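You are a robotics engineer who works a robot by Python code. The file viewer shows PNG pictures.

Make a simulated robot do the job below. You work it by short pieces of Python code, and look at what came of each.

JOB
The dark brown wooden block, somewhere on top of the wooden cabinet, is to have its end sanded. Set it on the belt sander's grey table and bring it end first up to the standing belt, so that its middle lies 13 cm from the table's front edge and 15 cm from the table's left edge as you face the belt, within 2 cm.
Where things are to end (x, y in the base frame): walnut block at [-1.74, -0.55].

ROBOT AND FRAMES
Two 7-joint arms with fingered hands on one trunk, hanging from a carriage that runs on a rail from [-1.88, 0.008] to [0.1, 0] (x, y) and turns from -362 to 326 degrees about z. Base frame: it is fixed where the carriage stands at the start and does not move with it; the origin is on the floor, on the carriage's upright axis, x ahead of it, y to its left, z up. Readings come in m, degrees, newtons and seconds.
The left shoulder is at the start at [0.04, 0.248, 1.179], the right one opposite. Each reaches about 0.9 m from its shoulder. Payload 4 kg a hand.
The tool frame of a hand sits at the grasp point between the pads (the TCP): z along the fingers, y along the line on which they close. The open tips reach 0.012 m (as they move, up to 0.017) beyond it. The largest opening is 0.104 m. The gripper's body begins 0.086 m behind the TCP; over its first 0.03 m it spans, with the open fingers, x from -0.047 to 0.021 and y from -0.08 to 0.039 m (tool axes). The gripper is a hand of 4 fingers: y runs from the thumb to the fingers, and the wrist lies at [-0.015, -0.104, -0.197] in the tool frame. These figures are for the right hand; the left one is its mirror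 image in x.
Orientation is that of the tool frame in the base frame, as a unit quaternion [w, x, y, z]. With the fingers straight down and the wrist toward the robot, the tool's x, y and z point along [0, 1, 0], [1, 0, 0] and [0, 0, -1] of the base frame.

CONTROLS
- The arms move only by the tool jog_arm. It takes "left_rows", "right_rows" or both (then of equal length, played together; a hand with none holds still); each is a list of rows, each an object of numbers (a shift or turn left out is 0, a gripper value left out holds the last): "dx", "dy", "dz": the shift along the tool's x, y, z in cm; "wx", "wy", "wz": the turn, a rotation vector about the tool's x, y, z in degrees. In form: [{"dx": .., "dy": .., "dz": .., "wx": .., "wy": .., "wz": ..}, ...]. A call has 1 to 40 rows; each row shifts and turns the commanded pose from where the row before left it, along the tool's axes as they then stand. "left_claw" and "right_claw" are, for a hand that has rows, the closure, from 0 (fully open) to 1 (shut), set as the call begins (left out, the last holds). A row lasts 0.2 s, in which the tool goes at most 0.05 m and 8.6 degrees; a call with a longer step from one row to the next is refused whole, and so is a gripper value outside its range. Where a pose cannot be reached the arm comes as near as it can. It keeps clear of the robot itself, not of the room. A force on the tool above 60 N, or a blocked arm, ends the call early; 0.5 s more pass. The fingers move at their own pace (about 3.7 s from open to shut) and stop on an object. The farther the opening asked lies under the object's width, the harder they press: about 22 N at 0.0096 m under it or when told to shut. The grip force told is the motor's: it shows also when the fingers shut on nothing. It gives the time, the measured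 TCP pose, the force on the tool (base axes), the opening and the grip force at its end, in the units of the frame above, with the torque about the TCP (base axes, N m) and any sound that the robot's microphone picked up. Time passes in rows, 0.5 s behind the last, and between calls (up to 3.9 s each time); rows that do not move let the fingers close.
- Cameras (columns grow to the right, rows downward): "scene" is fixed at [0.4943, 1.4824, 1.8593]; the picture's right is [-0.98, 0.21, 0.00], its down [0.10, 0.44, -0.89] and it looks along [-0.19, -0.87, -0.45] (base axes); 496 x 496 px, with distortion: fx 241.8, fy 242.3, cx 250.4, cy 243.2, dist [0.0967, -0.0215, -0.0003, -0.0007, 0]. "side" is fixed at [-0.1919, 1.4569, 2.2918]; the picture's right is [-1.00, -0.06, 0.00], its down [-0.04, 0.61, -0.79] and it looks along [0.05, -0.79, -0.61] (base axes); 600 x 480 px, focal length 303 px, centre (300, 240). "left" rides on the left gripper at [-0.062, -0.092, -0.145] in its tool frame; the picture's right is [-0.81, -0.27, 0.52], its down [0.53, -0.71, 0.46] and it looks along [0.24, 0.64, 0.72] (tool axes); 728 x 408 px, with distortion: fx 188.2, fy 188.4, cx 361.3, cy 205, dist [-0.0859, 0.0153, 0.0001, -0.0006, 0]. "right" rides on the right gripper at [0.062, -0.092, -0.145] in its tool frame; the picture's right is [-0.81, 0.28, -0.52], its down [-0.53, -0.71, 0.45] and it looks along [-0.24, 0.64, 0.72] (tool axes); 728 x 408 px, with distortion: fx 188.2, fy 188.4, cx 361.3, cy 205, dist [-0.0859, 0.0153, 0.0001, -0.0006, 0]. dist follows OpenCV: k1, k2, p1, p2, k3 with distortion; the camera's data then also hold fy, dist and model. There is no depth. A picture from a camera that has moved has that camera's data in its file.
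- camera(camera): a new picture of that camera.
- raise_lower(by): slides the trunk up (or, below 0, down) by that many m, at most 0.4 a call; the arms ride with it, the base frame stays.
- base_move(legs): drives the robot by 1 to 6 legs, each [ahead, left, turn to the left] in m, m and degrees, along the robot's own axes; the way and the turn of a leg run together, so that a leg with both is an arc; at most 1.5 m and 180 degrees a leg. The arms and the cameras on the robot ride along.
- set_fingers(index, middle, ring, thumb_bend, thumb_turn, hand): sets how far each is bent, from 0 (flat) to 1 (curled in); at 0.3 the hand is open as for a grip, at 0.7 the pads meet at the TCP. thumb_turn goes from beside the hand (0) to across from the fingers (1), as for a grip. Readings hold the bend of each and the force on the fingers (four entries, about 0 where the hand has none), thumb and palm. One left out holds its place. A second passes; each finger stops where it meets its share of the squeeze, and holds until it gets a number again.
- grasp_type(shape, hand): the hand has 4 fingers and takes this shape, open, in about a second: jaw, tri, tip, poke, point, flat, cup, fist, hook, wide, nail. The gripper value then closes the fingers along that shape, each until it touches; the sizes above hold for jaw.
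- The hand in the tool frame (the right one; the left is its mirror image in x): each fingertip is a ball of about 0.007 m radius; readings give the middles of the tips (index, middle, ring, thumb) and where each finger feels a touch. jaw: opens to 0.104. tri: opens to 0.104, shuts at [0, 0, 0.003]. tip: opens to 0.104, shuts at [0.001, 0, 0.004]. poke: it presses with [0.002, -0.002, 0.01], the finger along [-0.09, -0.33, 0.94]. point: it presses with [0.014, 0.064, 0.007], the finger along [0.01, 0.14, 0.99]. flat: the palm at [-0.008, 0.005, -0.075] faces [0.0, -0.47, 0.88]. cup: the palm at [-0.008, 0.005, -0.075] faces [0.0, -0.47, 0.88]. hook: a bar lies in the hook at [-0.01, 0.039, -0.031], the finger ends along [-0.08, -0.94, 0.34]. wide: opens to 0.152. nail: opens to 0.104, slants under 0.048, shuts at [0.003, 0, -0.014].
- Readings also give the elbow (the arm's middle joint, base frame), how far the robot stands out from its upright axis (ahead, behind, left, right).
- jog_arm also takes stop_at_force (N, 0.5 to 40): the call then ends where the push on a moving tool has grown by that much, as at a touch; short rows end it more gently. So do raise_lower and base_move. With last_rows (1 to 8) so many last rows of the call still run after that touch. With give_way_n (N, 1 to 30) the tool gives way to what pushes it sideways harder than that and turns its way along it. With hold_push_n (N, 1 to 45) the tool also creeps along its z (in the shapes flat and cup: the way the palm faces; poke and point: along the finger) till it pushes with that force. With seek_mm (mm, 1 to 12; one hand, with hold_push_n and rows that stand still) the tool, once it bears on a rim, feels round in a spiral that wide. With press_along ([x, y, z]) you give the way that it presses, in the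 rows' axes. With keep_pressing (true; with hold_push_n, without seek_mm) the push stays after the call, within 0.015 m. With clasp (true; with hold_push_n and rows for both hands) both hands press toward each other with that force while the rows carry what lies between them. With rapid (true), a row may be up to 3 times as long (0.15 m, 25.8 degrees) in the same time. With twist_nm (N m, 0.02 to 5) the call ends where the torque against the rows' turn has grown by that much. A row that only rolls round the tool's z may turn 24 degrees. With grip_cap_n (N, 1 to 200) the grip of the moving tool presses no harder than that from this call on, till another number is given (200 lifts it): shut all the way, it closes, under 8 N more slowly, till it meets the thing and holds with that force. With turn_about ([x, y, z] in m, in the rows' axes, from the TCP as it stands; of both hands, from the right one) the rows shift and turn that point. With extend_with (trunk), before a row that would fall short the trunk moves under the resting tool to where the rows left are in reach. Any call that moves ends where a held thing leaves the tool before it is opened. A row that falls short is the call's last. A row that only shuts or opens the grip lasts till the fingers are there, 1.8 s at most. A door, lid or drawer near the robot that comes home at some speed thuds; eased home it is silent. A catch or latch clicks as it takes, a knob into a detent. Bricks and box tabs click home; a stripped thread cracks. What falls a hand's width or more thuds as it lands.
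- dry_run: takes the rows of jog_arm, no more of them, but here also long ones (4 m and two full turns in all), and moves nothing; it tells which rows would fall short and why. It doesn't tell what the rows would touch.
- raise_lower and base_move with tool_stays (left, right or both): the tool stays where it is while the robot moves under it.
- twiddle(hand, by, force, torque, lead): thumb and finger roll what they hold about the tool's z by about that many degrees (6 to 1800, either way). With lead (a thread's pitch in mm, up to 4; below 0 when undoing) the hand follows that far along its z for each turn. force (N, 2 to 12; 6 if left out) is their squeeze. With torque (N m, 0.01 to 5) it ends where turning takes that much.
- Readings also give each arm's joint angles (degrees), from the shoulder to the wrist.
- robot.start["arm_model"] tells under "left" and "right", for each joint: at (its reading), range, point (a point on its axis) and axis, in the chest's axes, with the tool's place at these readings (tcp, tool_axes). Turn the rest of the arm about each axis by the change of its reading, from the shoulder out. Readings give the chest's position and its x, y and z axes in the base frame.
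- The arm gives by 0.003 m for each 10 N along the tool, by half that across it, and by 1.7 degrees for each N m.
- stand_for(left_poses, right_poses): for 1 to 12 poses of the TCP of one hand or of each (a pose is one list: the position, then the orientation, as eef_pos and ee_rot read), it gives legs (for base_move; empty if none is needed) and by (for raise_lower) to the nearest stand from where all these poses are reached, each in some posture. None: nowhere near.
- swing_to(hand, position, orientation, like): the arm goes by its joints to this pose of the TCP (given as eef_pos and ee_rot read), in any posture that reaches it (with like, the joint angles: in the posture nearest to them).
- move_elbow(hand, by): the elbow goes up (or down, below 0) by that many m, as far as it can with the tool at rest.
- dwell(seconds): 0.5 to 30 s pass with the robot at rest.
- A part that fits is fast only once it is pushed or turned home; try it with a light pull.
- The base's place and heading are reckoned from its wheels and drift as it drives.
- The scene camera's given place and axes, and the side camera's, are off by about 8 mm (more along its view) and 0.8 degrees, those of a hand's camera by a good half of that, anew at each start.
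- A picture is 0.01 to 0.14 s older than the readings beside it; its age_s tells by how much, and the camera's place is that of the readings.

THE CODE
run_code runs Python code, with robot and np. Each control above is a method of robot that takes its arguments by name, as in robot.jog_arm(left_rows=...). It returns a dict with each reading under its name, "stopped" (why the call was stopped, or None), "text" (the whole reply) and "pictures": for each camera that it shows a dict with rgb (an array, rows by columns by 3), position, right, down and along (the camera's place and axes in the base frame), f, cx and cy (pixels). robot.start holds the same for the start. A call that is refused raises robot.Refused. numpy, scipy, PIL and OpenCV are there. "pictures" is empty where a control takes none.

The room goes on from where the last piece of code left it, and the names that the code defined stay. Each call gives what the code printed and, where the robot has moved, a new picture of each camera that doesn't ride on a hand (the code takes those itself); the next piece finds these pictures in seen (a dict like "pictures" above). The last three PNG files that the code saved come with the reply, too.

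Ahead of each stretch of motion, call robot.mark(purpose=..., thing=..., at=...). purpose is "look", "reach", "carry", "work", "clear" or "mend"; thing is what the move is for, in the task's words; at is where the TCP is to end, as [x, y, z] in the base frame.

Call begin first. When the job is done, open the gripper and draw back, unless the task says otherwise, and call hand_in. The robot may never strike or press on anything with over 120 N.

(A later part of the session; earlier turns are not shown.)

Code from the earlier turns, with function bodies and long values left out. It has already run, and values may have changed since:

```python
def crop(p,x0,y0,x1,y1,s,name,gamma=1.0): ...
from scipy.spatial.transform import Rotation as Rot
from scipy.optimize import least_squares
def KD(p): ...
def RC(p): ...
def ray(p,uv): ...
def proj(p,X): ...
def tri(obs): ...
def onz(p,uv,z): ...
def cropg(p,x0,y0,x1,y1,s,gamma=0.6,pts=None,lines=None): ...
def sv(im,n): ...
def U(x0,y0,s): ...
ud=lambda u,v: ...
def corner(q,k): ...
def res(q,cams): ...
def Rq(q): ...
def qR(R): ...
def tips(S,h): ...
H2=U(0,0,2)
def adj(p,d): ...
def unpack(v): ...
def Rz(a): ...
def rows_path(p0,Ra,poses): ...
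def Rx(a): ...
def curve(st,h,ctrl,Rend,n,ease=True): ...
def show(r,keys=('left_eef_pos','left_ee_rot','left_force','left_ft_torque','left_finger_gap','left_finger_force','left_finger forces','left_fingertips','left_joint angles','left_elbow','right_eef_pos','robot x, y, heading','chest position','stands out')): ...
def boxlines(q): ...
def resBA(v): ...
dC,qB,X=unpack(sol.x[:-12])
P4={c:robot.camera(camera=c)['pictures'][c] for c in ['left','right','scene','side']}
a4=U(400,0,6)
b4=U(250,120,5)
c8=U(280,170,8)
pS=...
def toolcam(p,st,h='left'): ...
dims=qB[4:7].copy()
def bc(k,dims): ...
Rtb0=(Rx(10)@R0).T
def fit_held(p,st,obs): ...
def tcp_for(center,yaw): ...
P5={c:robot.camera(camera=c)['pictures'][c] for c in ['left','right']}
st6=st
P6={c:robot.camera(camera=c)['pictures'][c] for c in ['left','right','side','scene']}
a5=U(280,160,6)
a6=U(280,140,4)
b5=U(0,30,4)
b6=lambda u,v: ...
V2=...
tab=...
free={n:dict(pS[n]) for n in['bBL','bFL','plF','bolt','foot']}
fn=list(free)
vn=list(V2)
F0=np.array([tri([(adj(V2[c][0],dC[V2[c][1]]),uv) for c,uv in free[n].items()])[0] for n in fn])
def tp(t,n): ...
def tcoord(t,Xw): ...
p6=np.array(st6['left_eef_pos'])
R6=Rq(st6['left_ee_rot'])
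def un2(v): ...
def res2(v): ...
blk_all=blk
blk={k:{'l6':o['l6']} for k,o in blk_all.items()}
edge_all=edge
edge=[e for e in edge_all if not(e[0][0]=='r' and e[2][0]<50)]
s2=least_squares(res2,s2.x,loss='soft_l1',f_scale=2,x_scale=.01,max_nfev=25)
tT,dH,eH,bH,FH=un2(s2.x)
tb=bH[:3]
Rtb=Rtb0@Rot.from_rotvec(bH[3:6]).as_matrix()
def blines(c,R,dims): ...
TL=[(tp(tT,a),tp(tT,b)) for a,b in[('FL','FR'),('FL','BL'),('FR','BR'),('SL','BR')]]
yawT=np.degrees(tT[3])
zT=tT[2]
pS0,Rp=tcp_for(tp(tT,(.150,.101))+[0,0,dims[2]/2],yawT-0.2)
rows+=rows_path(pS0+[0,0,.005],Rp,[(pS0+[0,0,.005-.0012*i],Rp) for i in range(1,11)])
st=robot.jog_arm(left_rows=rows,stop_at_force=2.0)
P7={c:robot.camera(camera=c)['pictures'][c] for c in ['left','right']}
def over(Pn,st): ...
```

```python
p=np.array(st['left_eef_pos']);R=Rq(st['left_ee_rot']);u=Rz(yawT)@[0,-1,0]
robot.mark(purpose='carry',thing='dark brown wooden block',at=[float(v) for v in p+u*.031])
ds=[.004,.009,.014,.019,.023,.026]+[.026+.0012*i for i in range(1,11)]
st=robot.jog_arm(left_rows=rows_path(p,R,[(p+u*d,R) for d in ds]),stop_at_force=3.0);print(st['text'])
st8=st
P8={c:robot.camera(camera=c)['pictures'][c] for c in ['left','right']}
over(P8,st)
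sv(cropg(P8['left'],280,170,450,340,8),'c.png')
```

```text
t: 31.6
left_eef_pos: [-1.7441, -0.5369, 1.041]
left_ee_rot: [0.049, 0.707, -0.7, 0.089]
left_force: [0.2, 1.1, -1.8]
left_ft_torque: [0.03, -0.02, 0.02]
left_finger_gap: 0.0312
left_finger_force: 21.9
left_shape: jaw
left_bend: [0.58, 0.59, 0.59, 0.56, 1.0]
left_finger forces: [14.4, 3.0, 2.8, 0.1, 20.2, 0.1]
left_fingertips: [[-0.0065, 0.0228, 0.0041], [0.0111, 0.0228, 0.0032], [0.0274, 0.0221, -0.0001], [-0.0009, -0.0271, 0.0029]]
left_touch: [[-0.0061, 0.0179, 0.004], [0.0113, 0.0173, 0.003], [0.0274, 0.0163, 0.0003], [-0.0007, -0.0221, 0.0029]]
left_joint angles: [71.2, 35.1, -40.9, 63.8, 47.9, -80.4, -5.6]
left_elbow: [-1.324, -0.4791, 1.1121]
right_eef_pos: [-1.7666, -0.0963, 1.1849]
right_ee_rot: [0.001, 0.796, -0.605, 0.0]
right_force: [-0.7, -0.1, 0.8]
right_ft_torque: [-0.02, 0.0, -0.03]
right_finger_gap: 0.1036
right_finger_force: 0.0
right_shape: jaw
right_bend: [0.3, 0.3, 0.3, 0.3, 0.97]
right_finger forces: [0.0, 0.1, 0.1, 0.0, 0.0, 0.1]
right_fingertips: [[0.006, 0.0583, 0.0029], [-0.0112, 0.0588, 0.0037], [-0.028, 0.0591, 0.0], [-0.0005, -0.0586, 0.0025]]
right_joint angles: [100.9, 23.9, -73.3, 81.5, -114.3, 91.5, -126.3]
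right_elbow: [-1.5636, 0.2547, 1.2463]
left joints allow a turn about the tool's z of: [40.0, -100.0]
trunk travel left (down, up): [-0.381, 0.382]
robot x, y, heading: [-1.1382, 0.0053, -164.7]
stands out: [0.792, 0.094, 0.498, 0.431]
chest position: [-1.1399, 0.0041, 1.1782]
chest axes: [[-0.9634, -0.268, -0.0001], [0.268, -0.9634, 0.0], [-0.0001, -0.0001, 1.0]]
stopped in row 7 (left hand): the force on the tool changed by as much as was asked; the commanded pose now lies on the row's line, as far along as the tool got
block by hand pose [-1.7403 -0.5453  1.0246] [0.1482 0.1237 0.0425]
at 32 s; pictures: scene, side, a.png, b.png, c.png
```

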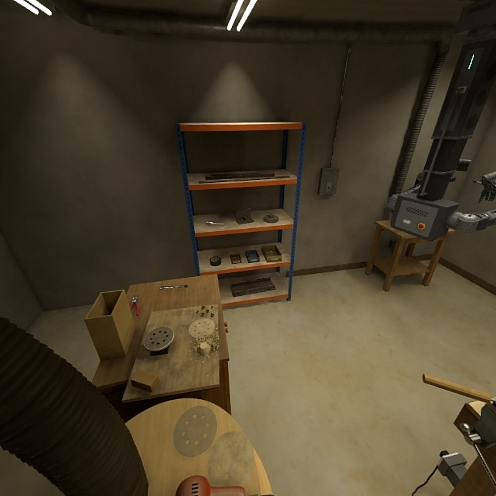

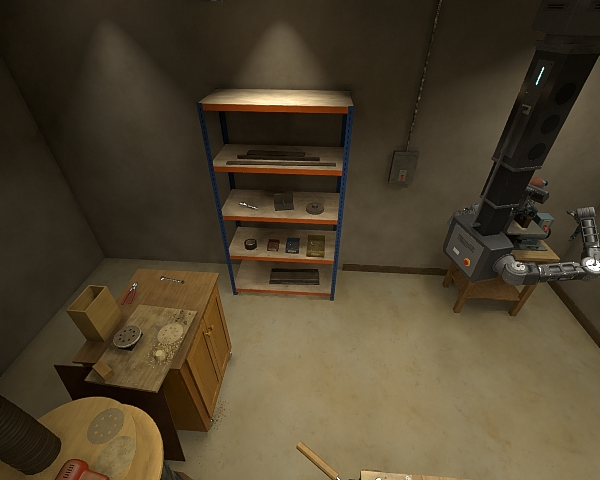

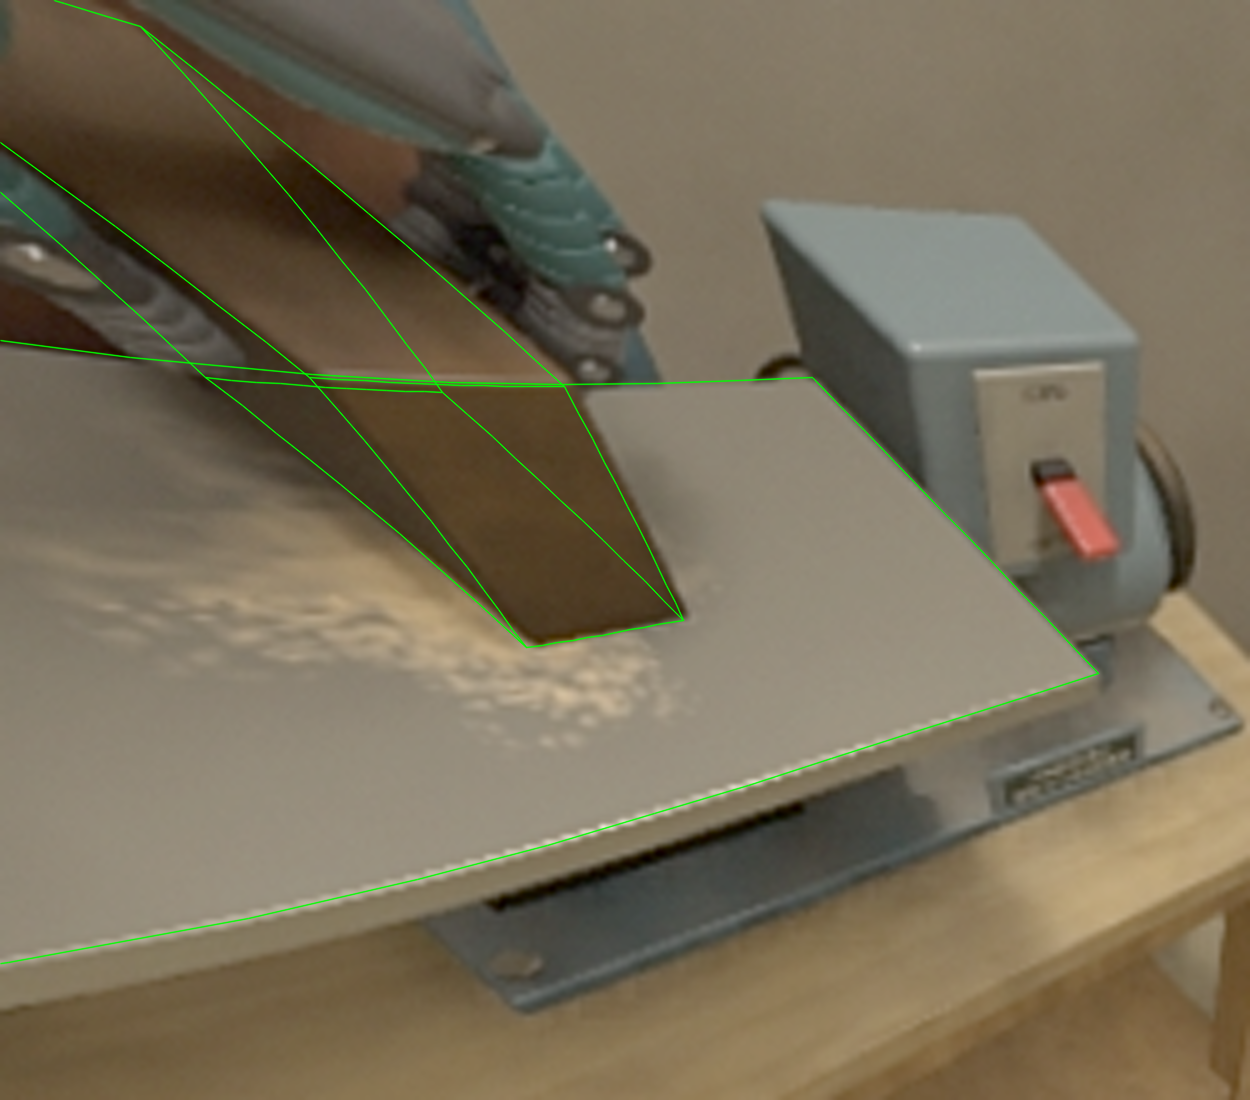

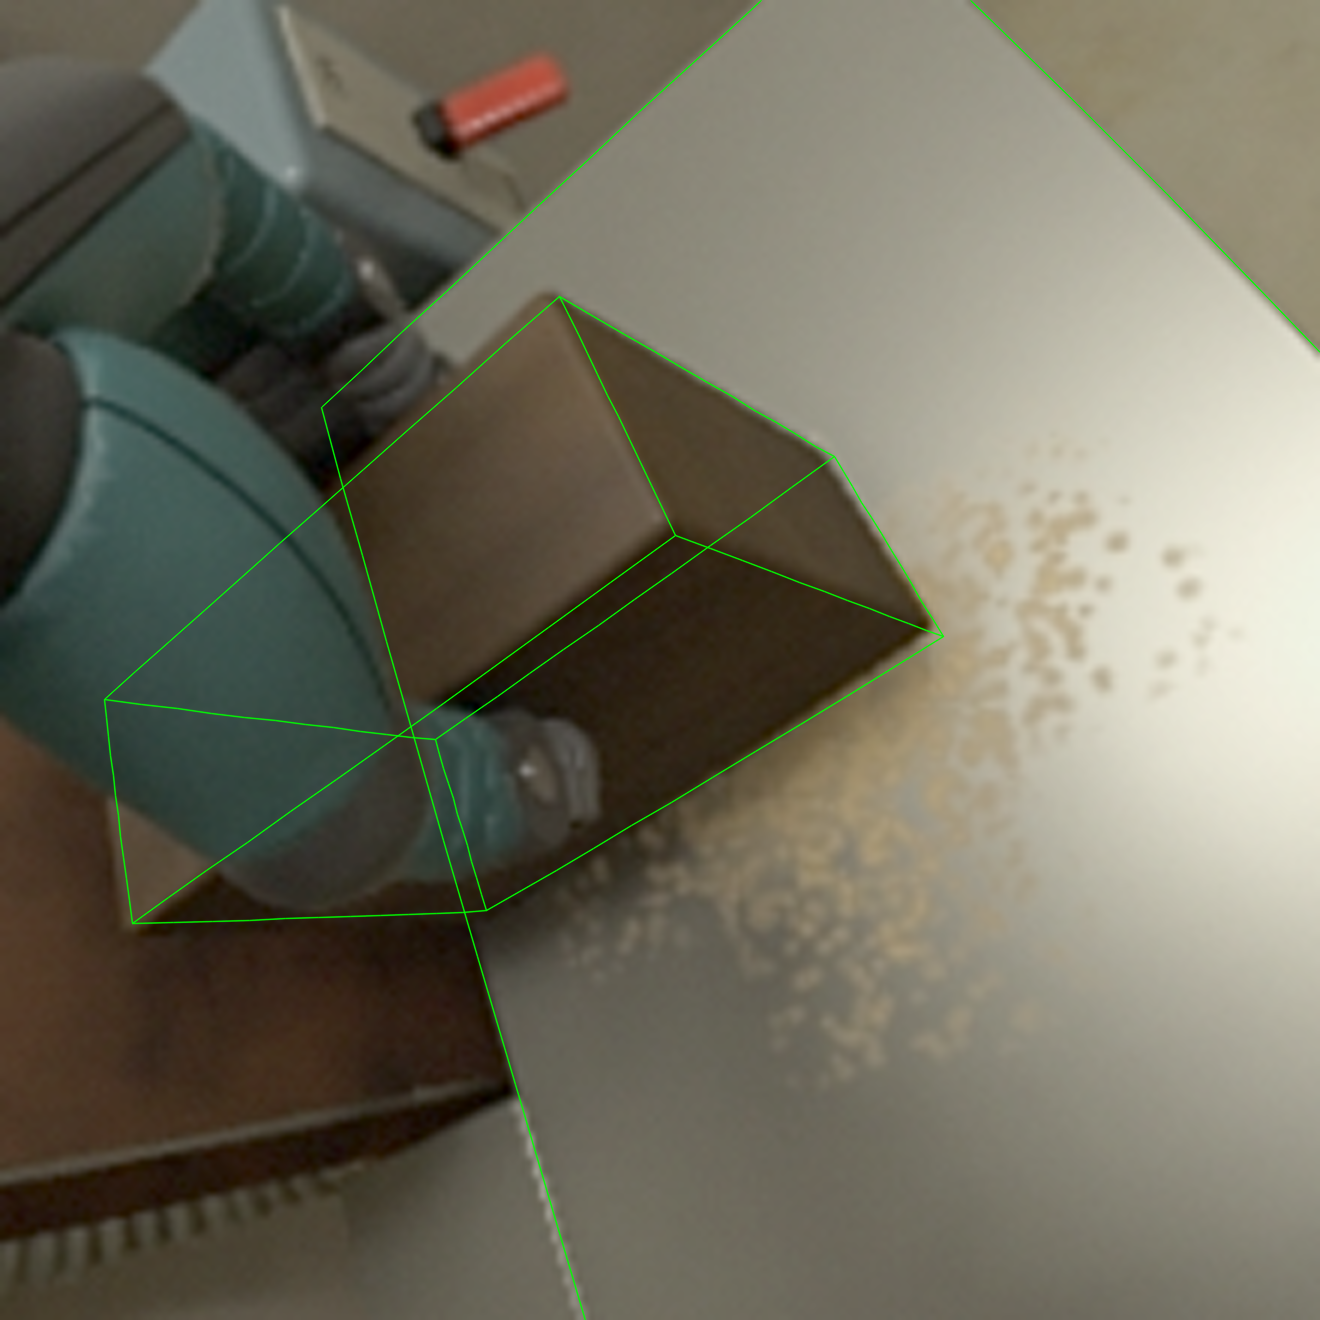

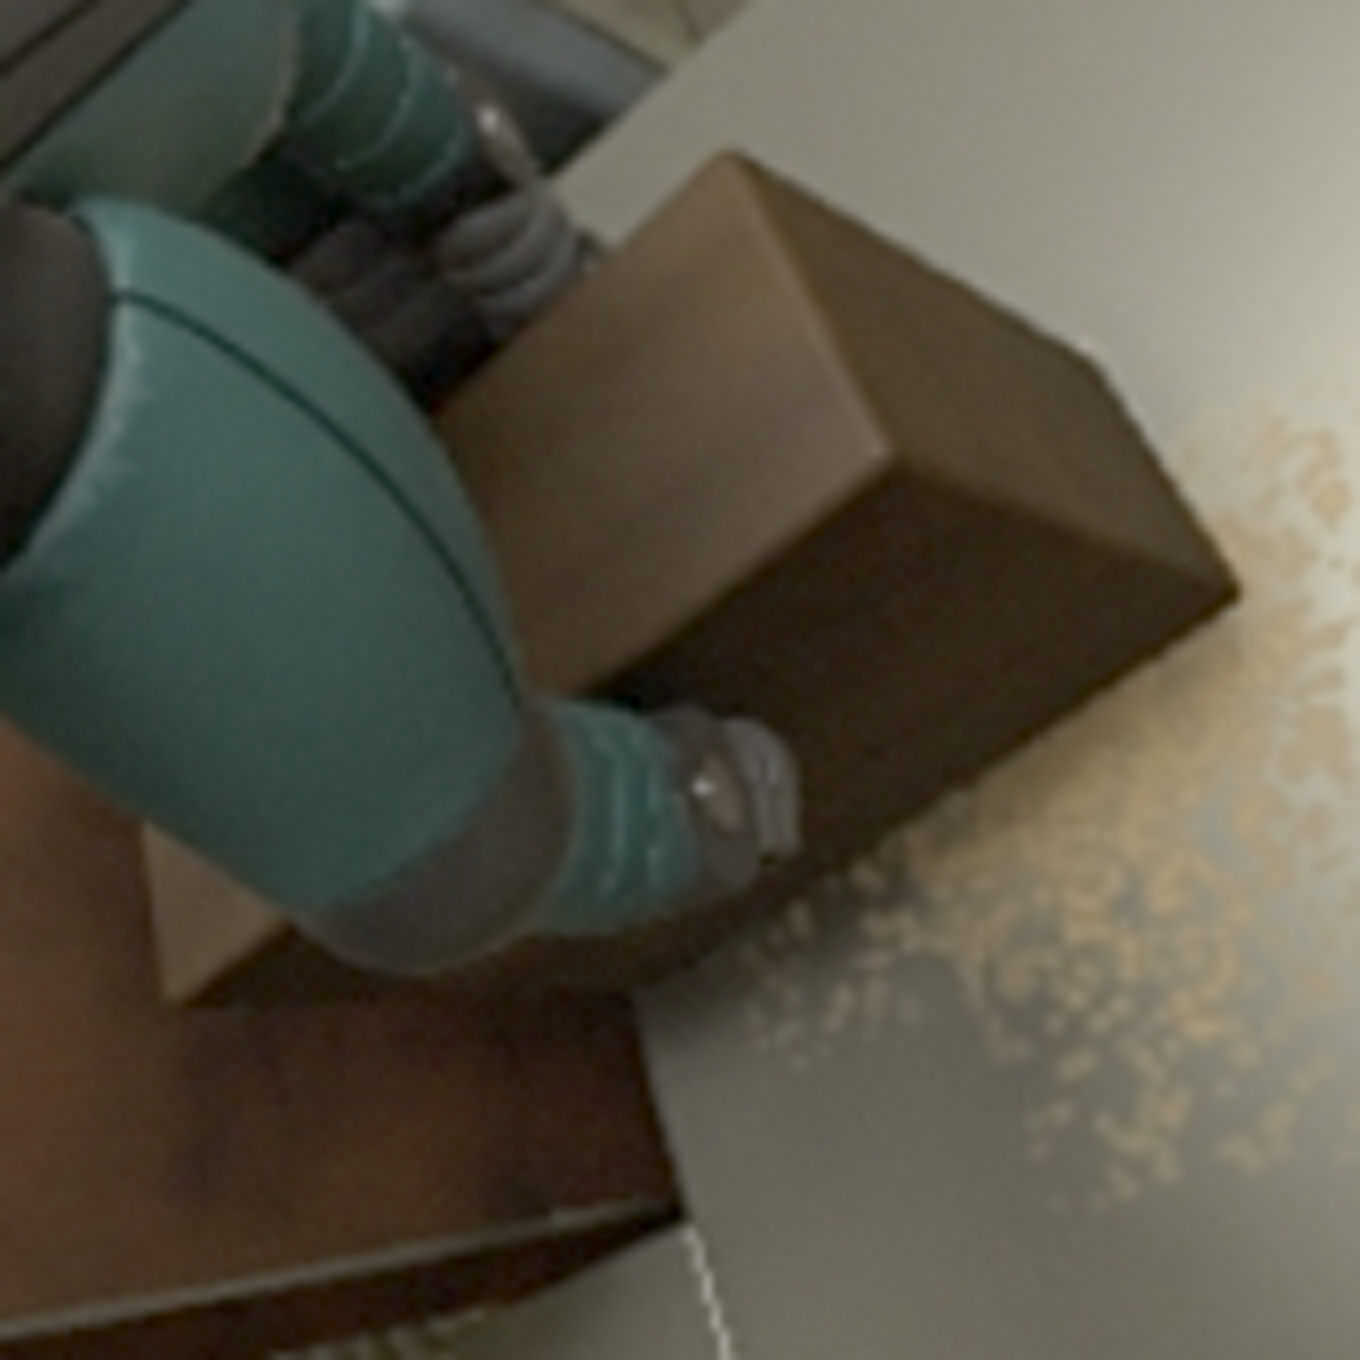

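```python
l8=adj(P8['left'],dH['left']+eH['l6']);r8=adj(P8['right'],dH['right']+eH['r6']);r5c=adj(P5['right'],dH['right']+eH['r5']);l5c=adj(P5['left'],dH['left']+eH['l5']);l6c=adj(P6['left'],dH['left']+eH['l6'])
e5=U(0,0,5)
def fit_world(obs,c0):
    def f(v):
        R=Rz(180)@Rot.from_rotvec(v[3:6]).as_matrix()
        return np.concatenate([(proj(cam,v[:3]+R@bc(k,dims))[0]-uv)*w for cam,k,uv,w in obs])
    s=least_squares(f,np.r_[c0,0,0,0],x_scale=.01);R=Rz(180)@Rot.from_rotvec(s.x[3:6]).as_matrix()
    print('centre',s.x[:3],'on table',tcoord(tT,s.x[:3]),'rot',np.degrees(s.x[3:]),np.abs(s.fun).max())
    for k in[(-1,1,0),(1,1,0),(-1,1,1),(1,1,1),(-1,-1,0),(1,-1,0)]: print(k,tcoord(tT,s.x[:3]+R@bc(k,dims)))
    return s.x[:3],R
fit_world([(l8,(1,-1,1),c8(731,146),1),(l8,(-1,-1,1),c8(890,459),1),(l8,(1,-1,0),c8(1094,360),1),(l8,(-1,-1,0),c8(1243,595),1),(l8,(-1,1,0),c8(645,987),1),(l8,(-1,1,1),c8(168,1008),1),
(r8,(-1,-1,0),e5(533,646),.5),(r8,(1,-1,0),e5(690,617),.5),(r8,(1,-1,1),e5(572,380),.5)],[-1.74,-.545,1.024])
print('table back edge',tcoord(tT,onz(l8,c8(688,1222),zT)),tcoord(tT,onz(l8,c8(635,1020),zT)))
# the belt's left edge as an upright line
ob=[(l8,c8(10,1333)),(l8,c8(560,1214)),(l6c,a6(5,856)),(l6c,a6(280,790)),(l5c,a5(5,741)),(l5c,a5(100,748))]
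A=[];b=[]
for cam,uv in ob:
    o,d=ray(cam,uv);n=np.array([-d[1],d[0]]);n/=np.linalg.norm(n);A.append(n);b.append(n@o[:2])
xy=np.linalg.lstsq(np.array(A),np.array(b),rcond=None)[0];print('belt edge',tcoord(tT,np.r_[xy,zT]),np.array(A)@xy-b)
```

```text
centre [-1.7403 -0.546   1.0256] on table [0.1483 0.1243 0.0435] rot [ 0.362  -0.2318  1.7322] 0.44440718402293555
(-1, 1, 0) [0.1275 0.1776 0.0027]
(1, 1, 0) [0.1654 0.179  0.0029]
(-1, 1, 1) [0.1272 0.1771 0.0848]
(1, 1, 1) [0.1651 0.1785 0.0849]
(-1, -1, 0) [0.1315 0.0702 0.0021]
(1, -1, 0) [0.1694 0.0716 0.0022]
table back edge [0.0959 0.1848 0.    ] [0.1244 0.1837 0.    ]
belt edge [0.1016 0.2001 0.    ] [-0.0005  0.0012 -0.0005 -0.0001 -0.0003  0.0002]
at 32 s; pictures: none, as the robot has not moved
```

```python
p=np.array(st['left_eef_pos']);R=Rq(st['left_ee_rot'])
robot.mark(purpose='carry',thing='dark brown wooden block',at=[float(v) for v in p+u*.009])
poses=[(p+u*.0013*i+np.array([-.0012,0,0])*min(i/4,1),Rz(-1.6*min(i/4,1))@R) for i in range(1,11)]
st=robot.jog_arm(left_rows=rows_path(p,R,poses),stop_at_force=3.5);show(st);print(st['text'].splitlines()[-1])
st9=st
P9={c:robot.camera(camera=c)['pictures'][c] for c in ['left','right']}
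over(P9,st)
sv(cropg(P9['left'],280,170,450,340,8,gamma=.5),'c.png')
```

```text
stopped: stopped in row 9 (left hand): the force on the tool changed by as much as was asked; the commanded pose now lies on the row's line, as far along as the tool got t 33.8
  left_eef_pos [-1.7456, -0.5453, 1.0416]
  left_ee_rot [-0.049, -0.697, 0.71, -0.087]
  left_force [-0.7, 0.8, -1.9]
  left_ft_torque [0.04, -0.01, 0.0]
  left_finger_gap 0.0312
  left_finger_force 22.0
  left_finger forces [13.8, 3.2, 3.5, 0.1, 20.3, 0.0]
  left_fingertips [[-0.0065, 0.0228, 0.0041], [0.0111, 0.0228, 0.0032], [0.0274, 0.0221, -0.0001], [-0.0002, -0.0265, 0.003]]
  left_joint angles [71.8, 34.9, -40.5, 61.6, 48.9, -79.7, -8.6]
  left_elbow [-1.3268, -0.4817, 1.1131]
  right_eef_pos [-1.7666, -0.0962, 1.1849]
  robot x, y, heading [-1.1382, 0.0053, -164.7]
  chest position [-1.14, 0.0043, 1.1782]
  stands out [0.796, 0.094, 0.497, 0.431]
stopped in row 9 (left hand): the force on the tool changed by as much as was asked; the commanded pose now lies on the row's line, as far along as the tool got
block by hand pose [-1.742  -0.5538  1.0252] [0.1499 0.1321 0.0431]
at 34 s; pictures: scene, side, a.png, b.png, c.png
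```

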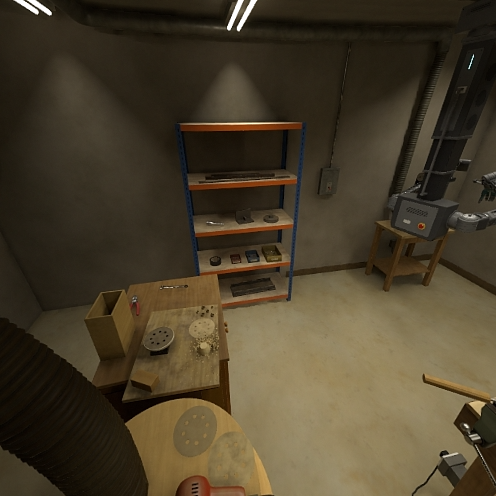

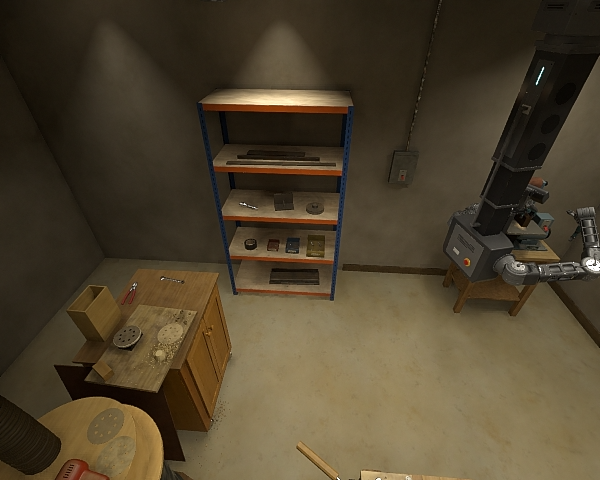

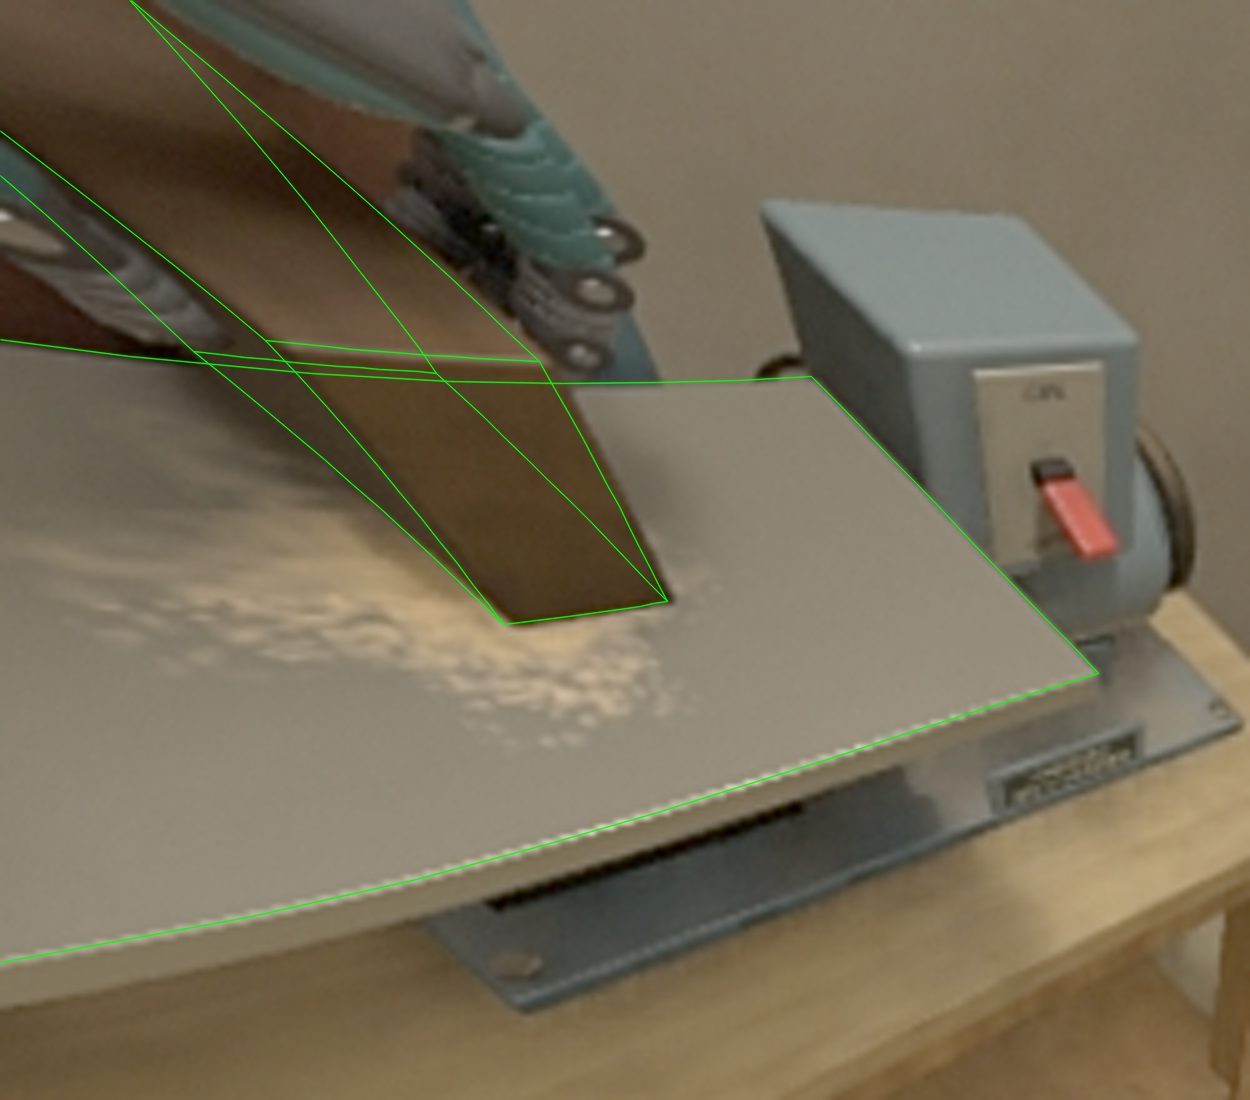

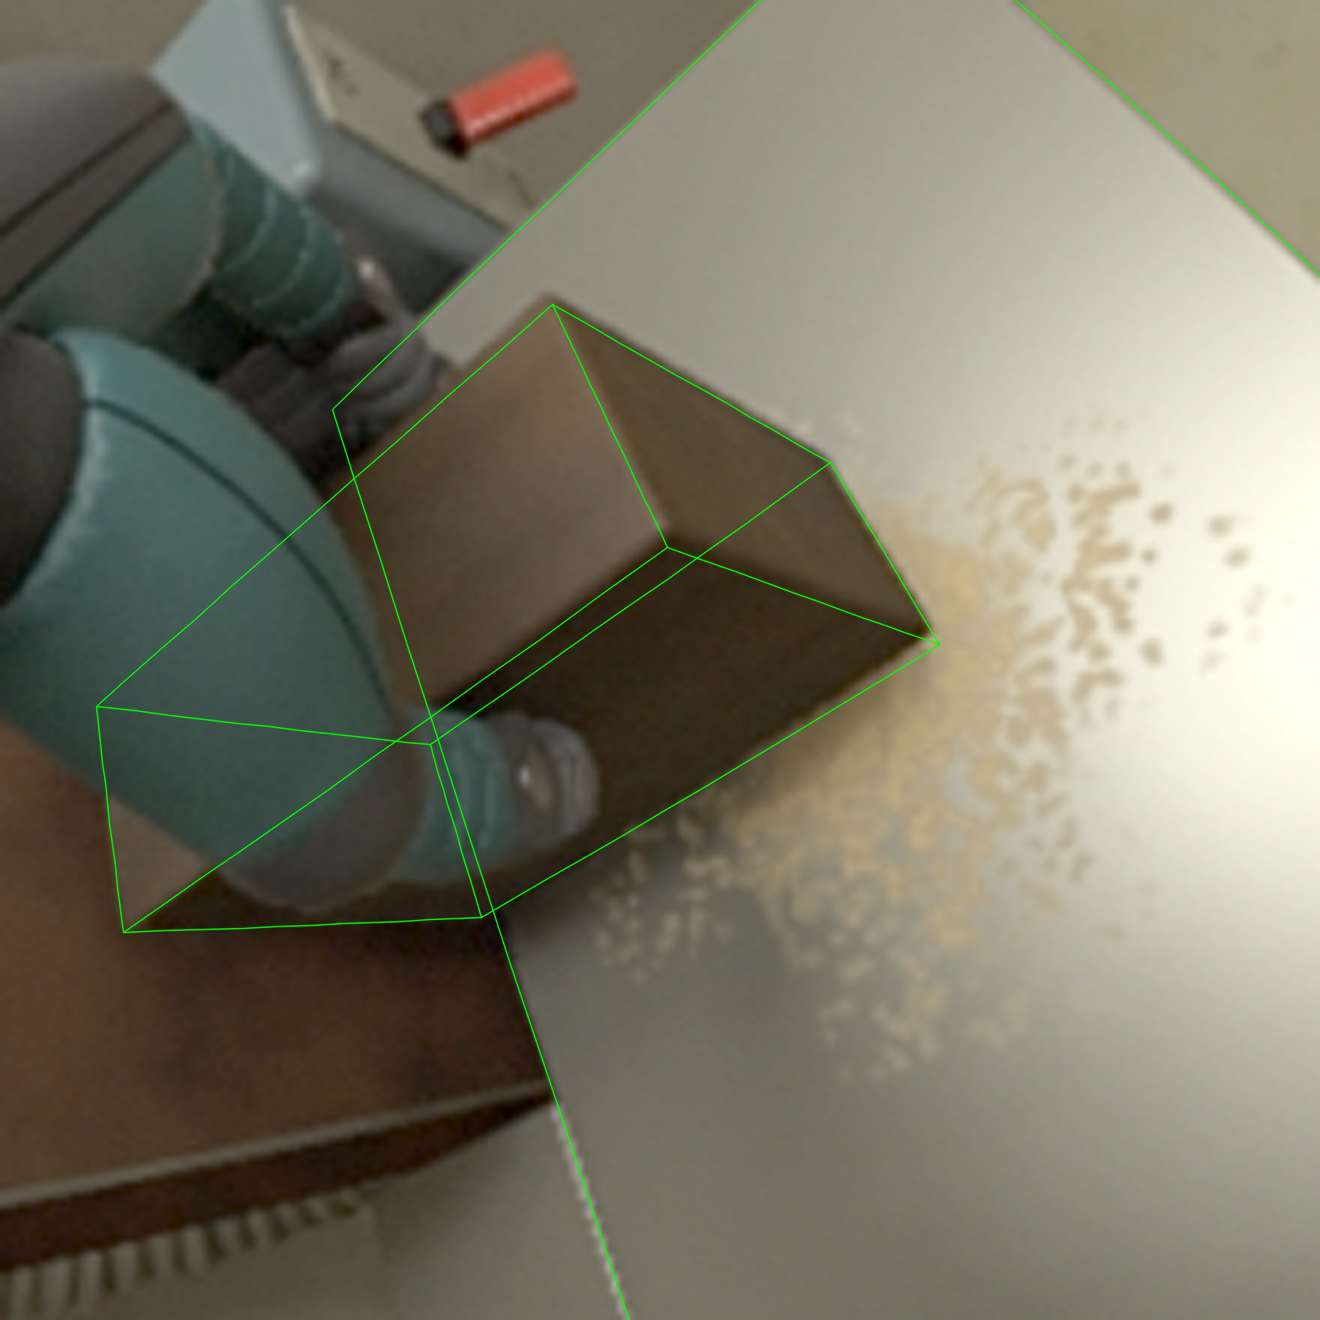

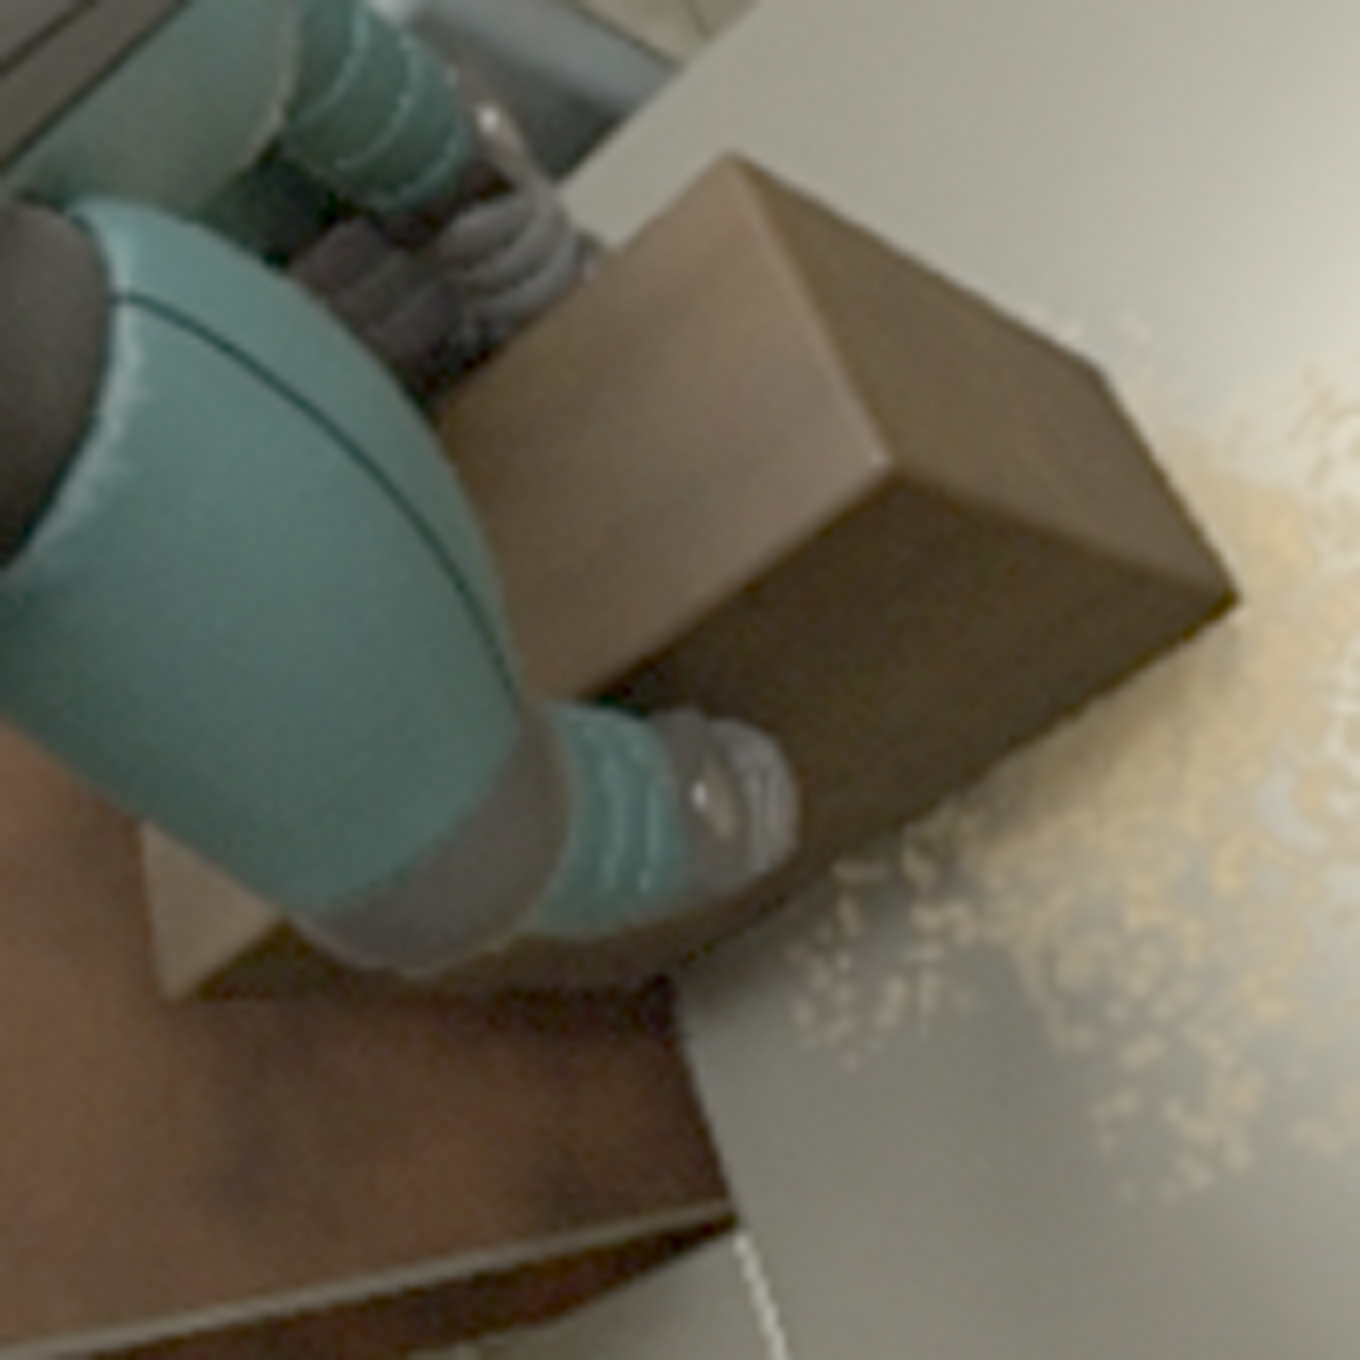

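```python
p=np.array(st['left_eef_pos']);R=Rq(st['left_ee_rot'])
robot.mark(purpose='carry',thing='dark brown wooden block',at=[float(v) for v in p+[0,0,-.0016]])
st=robot.jog_arm(left_rows=rows_path(p,R,[(p+[0,0,-.0016],R)]));show(st,('left_eef_pos','left_force','left_ft_torque'))
p=np.array(st['left_eef_pos']);R=Rq(st['left_ee_rot'])
end=np.array([-1.715,-0.455,1.175])
robot.mark(purpose='clear',thing='dark brown wooden block',at=[float(v) for v in end])
rows=[dict(dx=0)]*5+curve(st,'left',[p+[0,.005,.07],p+[0,.02,.115],end],None,10)
d=robot.dry_run(left_rows=rows);print(d['text'])
if 'every row' in d['text'] and st['stopped'] is None:
    st=robot.jog_arm(left_rows=rows,left_claw=0.0);print(st['text'])
P10={c:robot.camera(camera=c)['pictures'][c] for c in ['left','right','side','scene']}
l10=adj(P10['left'],dH['left']+eH['l6']);r10=adj(P10['right'],dH['right']+eH['r6'])
sv(cropg(r10,0,0,250,220,5,lines=TL),'a.png')
sv(cropg(l10,260,150,560,408,5,lines=TL),'b.png')
sv(cropg(P10['side'],470,160,600,290,7),'c.png')
```

```text
stopped: None t 34.2
  left_eef_pos [-1.7456, -0.5453, 1.0414]
  left_force [0.4, 1.4, 0.2]
  left_ft_torque [0.04, -0.03, -0.04]
every row is in reach
left fingertips at the last pose, as now bent (base frame): [[-1.737, -0.45, 1.165], [-1.738, -0.466, 1.17], [-1.738, -0.481, 1.176], [-1.688, -0.456, 1.17]]
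t: 39.8
left_eef_pos: [-1.7141, -0.4553, 1.1716]
left_ee_rot: [-0.049, -0.697, 0.71, -0.087]
left_force: [0.2, 0.3, -0.1]
left_ft_torque: [0.0, 0.05, -0.01]
left_finger_gap: 0.0977
left_finger_force: 0.0
left_shape: jaw
left_bend: [0.3, 0.3, 0.3, 0.35, 0.97]
left_finger forces: [0.0, 0.0, 0.0, 0.0, 0.1, 0.0]
left_fingertips: [[-0.006, 0.058, 0.0034], [0.0112, 0.0588, 0.004], [0.0273, 0.0596, 0.0016], [-0.0003, -0.0602, 0.001]]
left_joint angles: [80.8, 31.7, -39.2, 73.8, 48.5, -97.9, 1.8]
left_elbow: [-1.346, -0.4711, 1.1571]
right_eef_pos: [-1.7667, -0.0964, 1.185]
right_ee_rot: [0.001, 0.796, -0.605, 0.0]
right_force: [-0.1, -0.8, -0.2]
right_ft_torque: [0.0, 0.04, 0.02]
right_finger_gap: 0.1036
right_finger_force: 0.1
right_shape: jaw
right_bend: [0.3, 0.3, 0.3, 0.3, 0.97]
right_finger forces: [0.0, 0.1, 0.0, 0.0, 0.0, 0.0]
right_fingertips: [[0.006, 0.0583, 0.0029], [-0.0112, 0.0588, 0.0037], [-0.028, 0.0591, 0.0], [-0.0005, -0.0586, 0.0025]]
right_joint angles: [100.9, 23.9, -73.3, 81.5, -114.3, 91.5, -126.3]
right_elbow: [-1.5636, 0.2547, 1.2463]
left joints allow a turn about the tool's z of: [60.0, -120.0]
trunk travel left (down, up): [-0.381, 0.382]
robot x, y, heading: [-1.1382, 0.0053, -164.7]
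stands out: [0.757, 0.094, 0.483, 0.431]
chest position: [-1.1401, 0.0041, 1.1782]
chest axes: [[-0.9634, -0.268, 0.0], [0.268, -0.9634, 0.0], [0.0, 0.0, 1.0]]
at 40 s; pictures: scene, side, a.png, b.png, c.png
```

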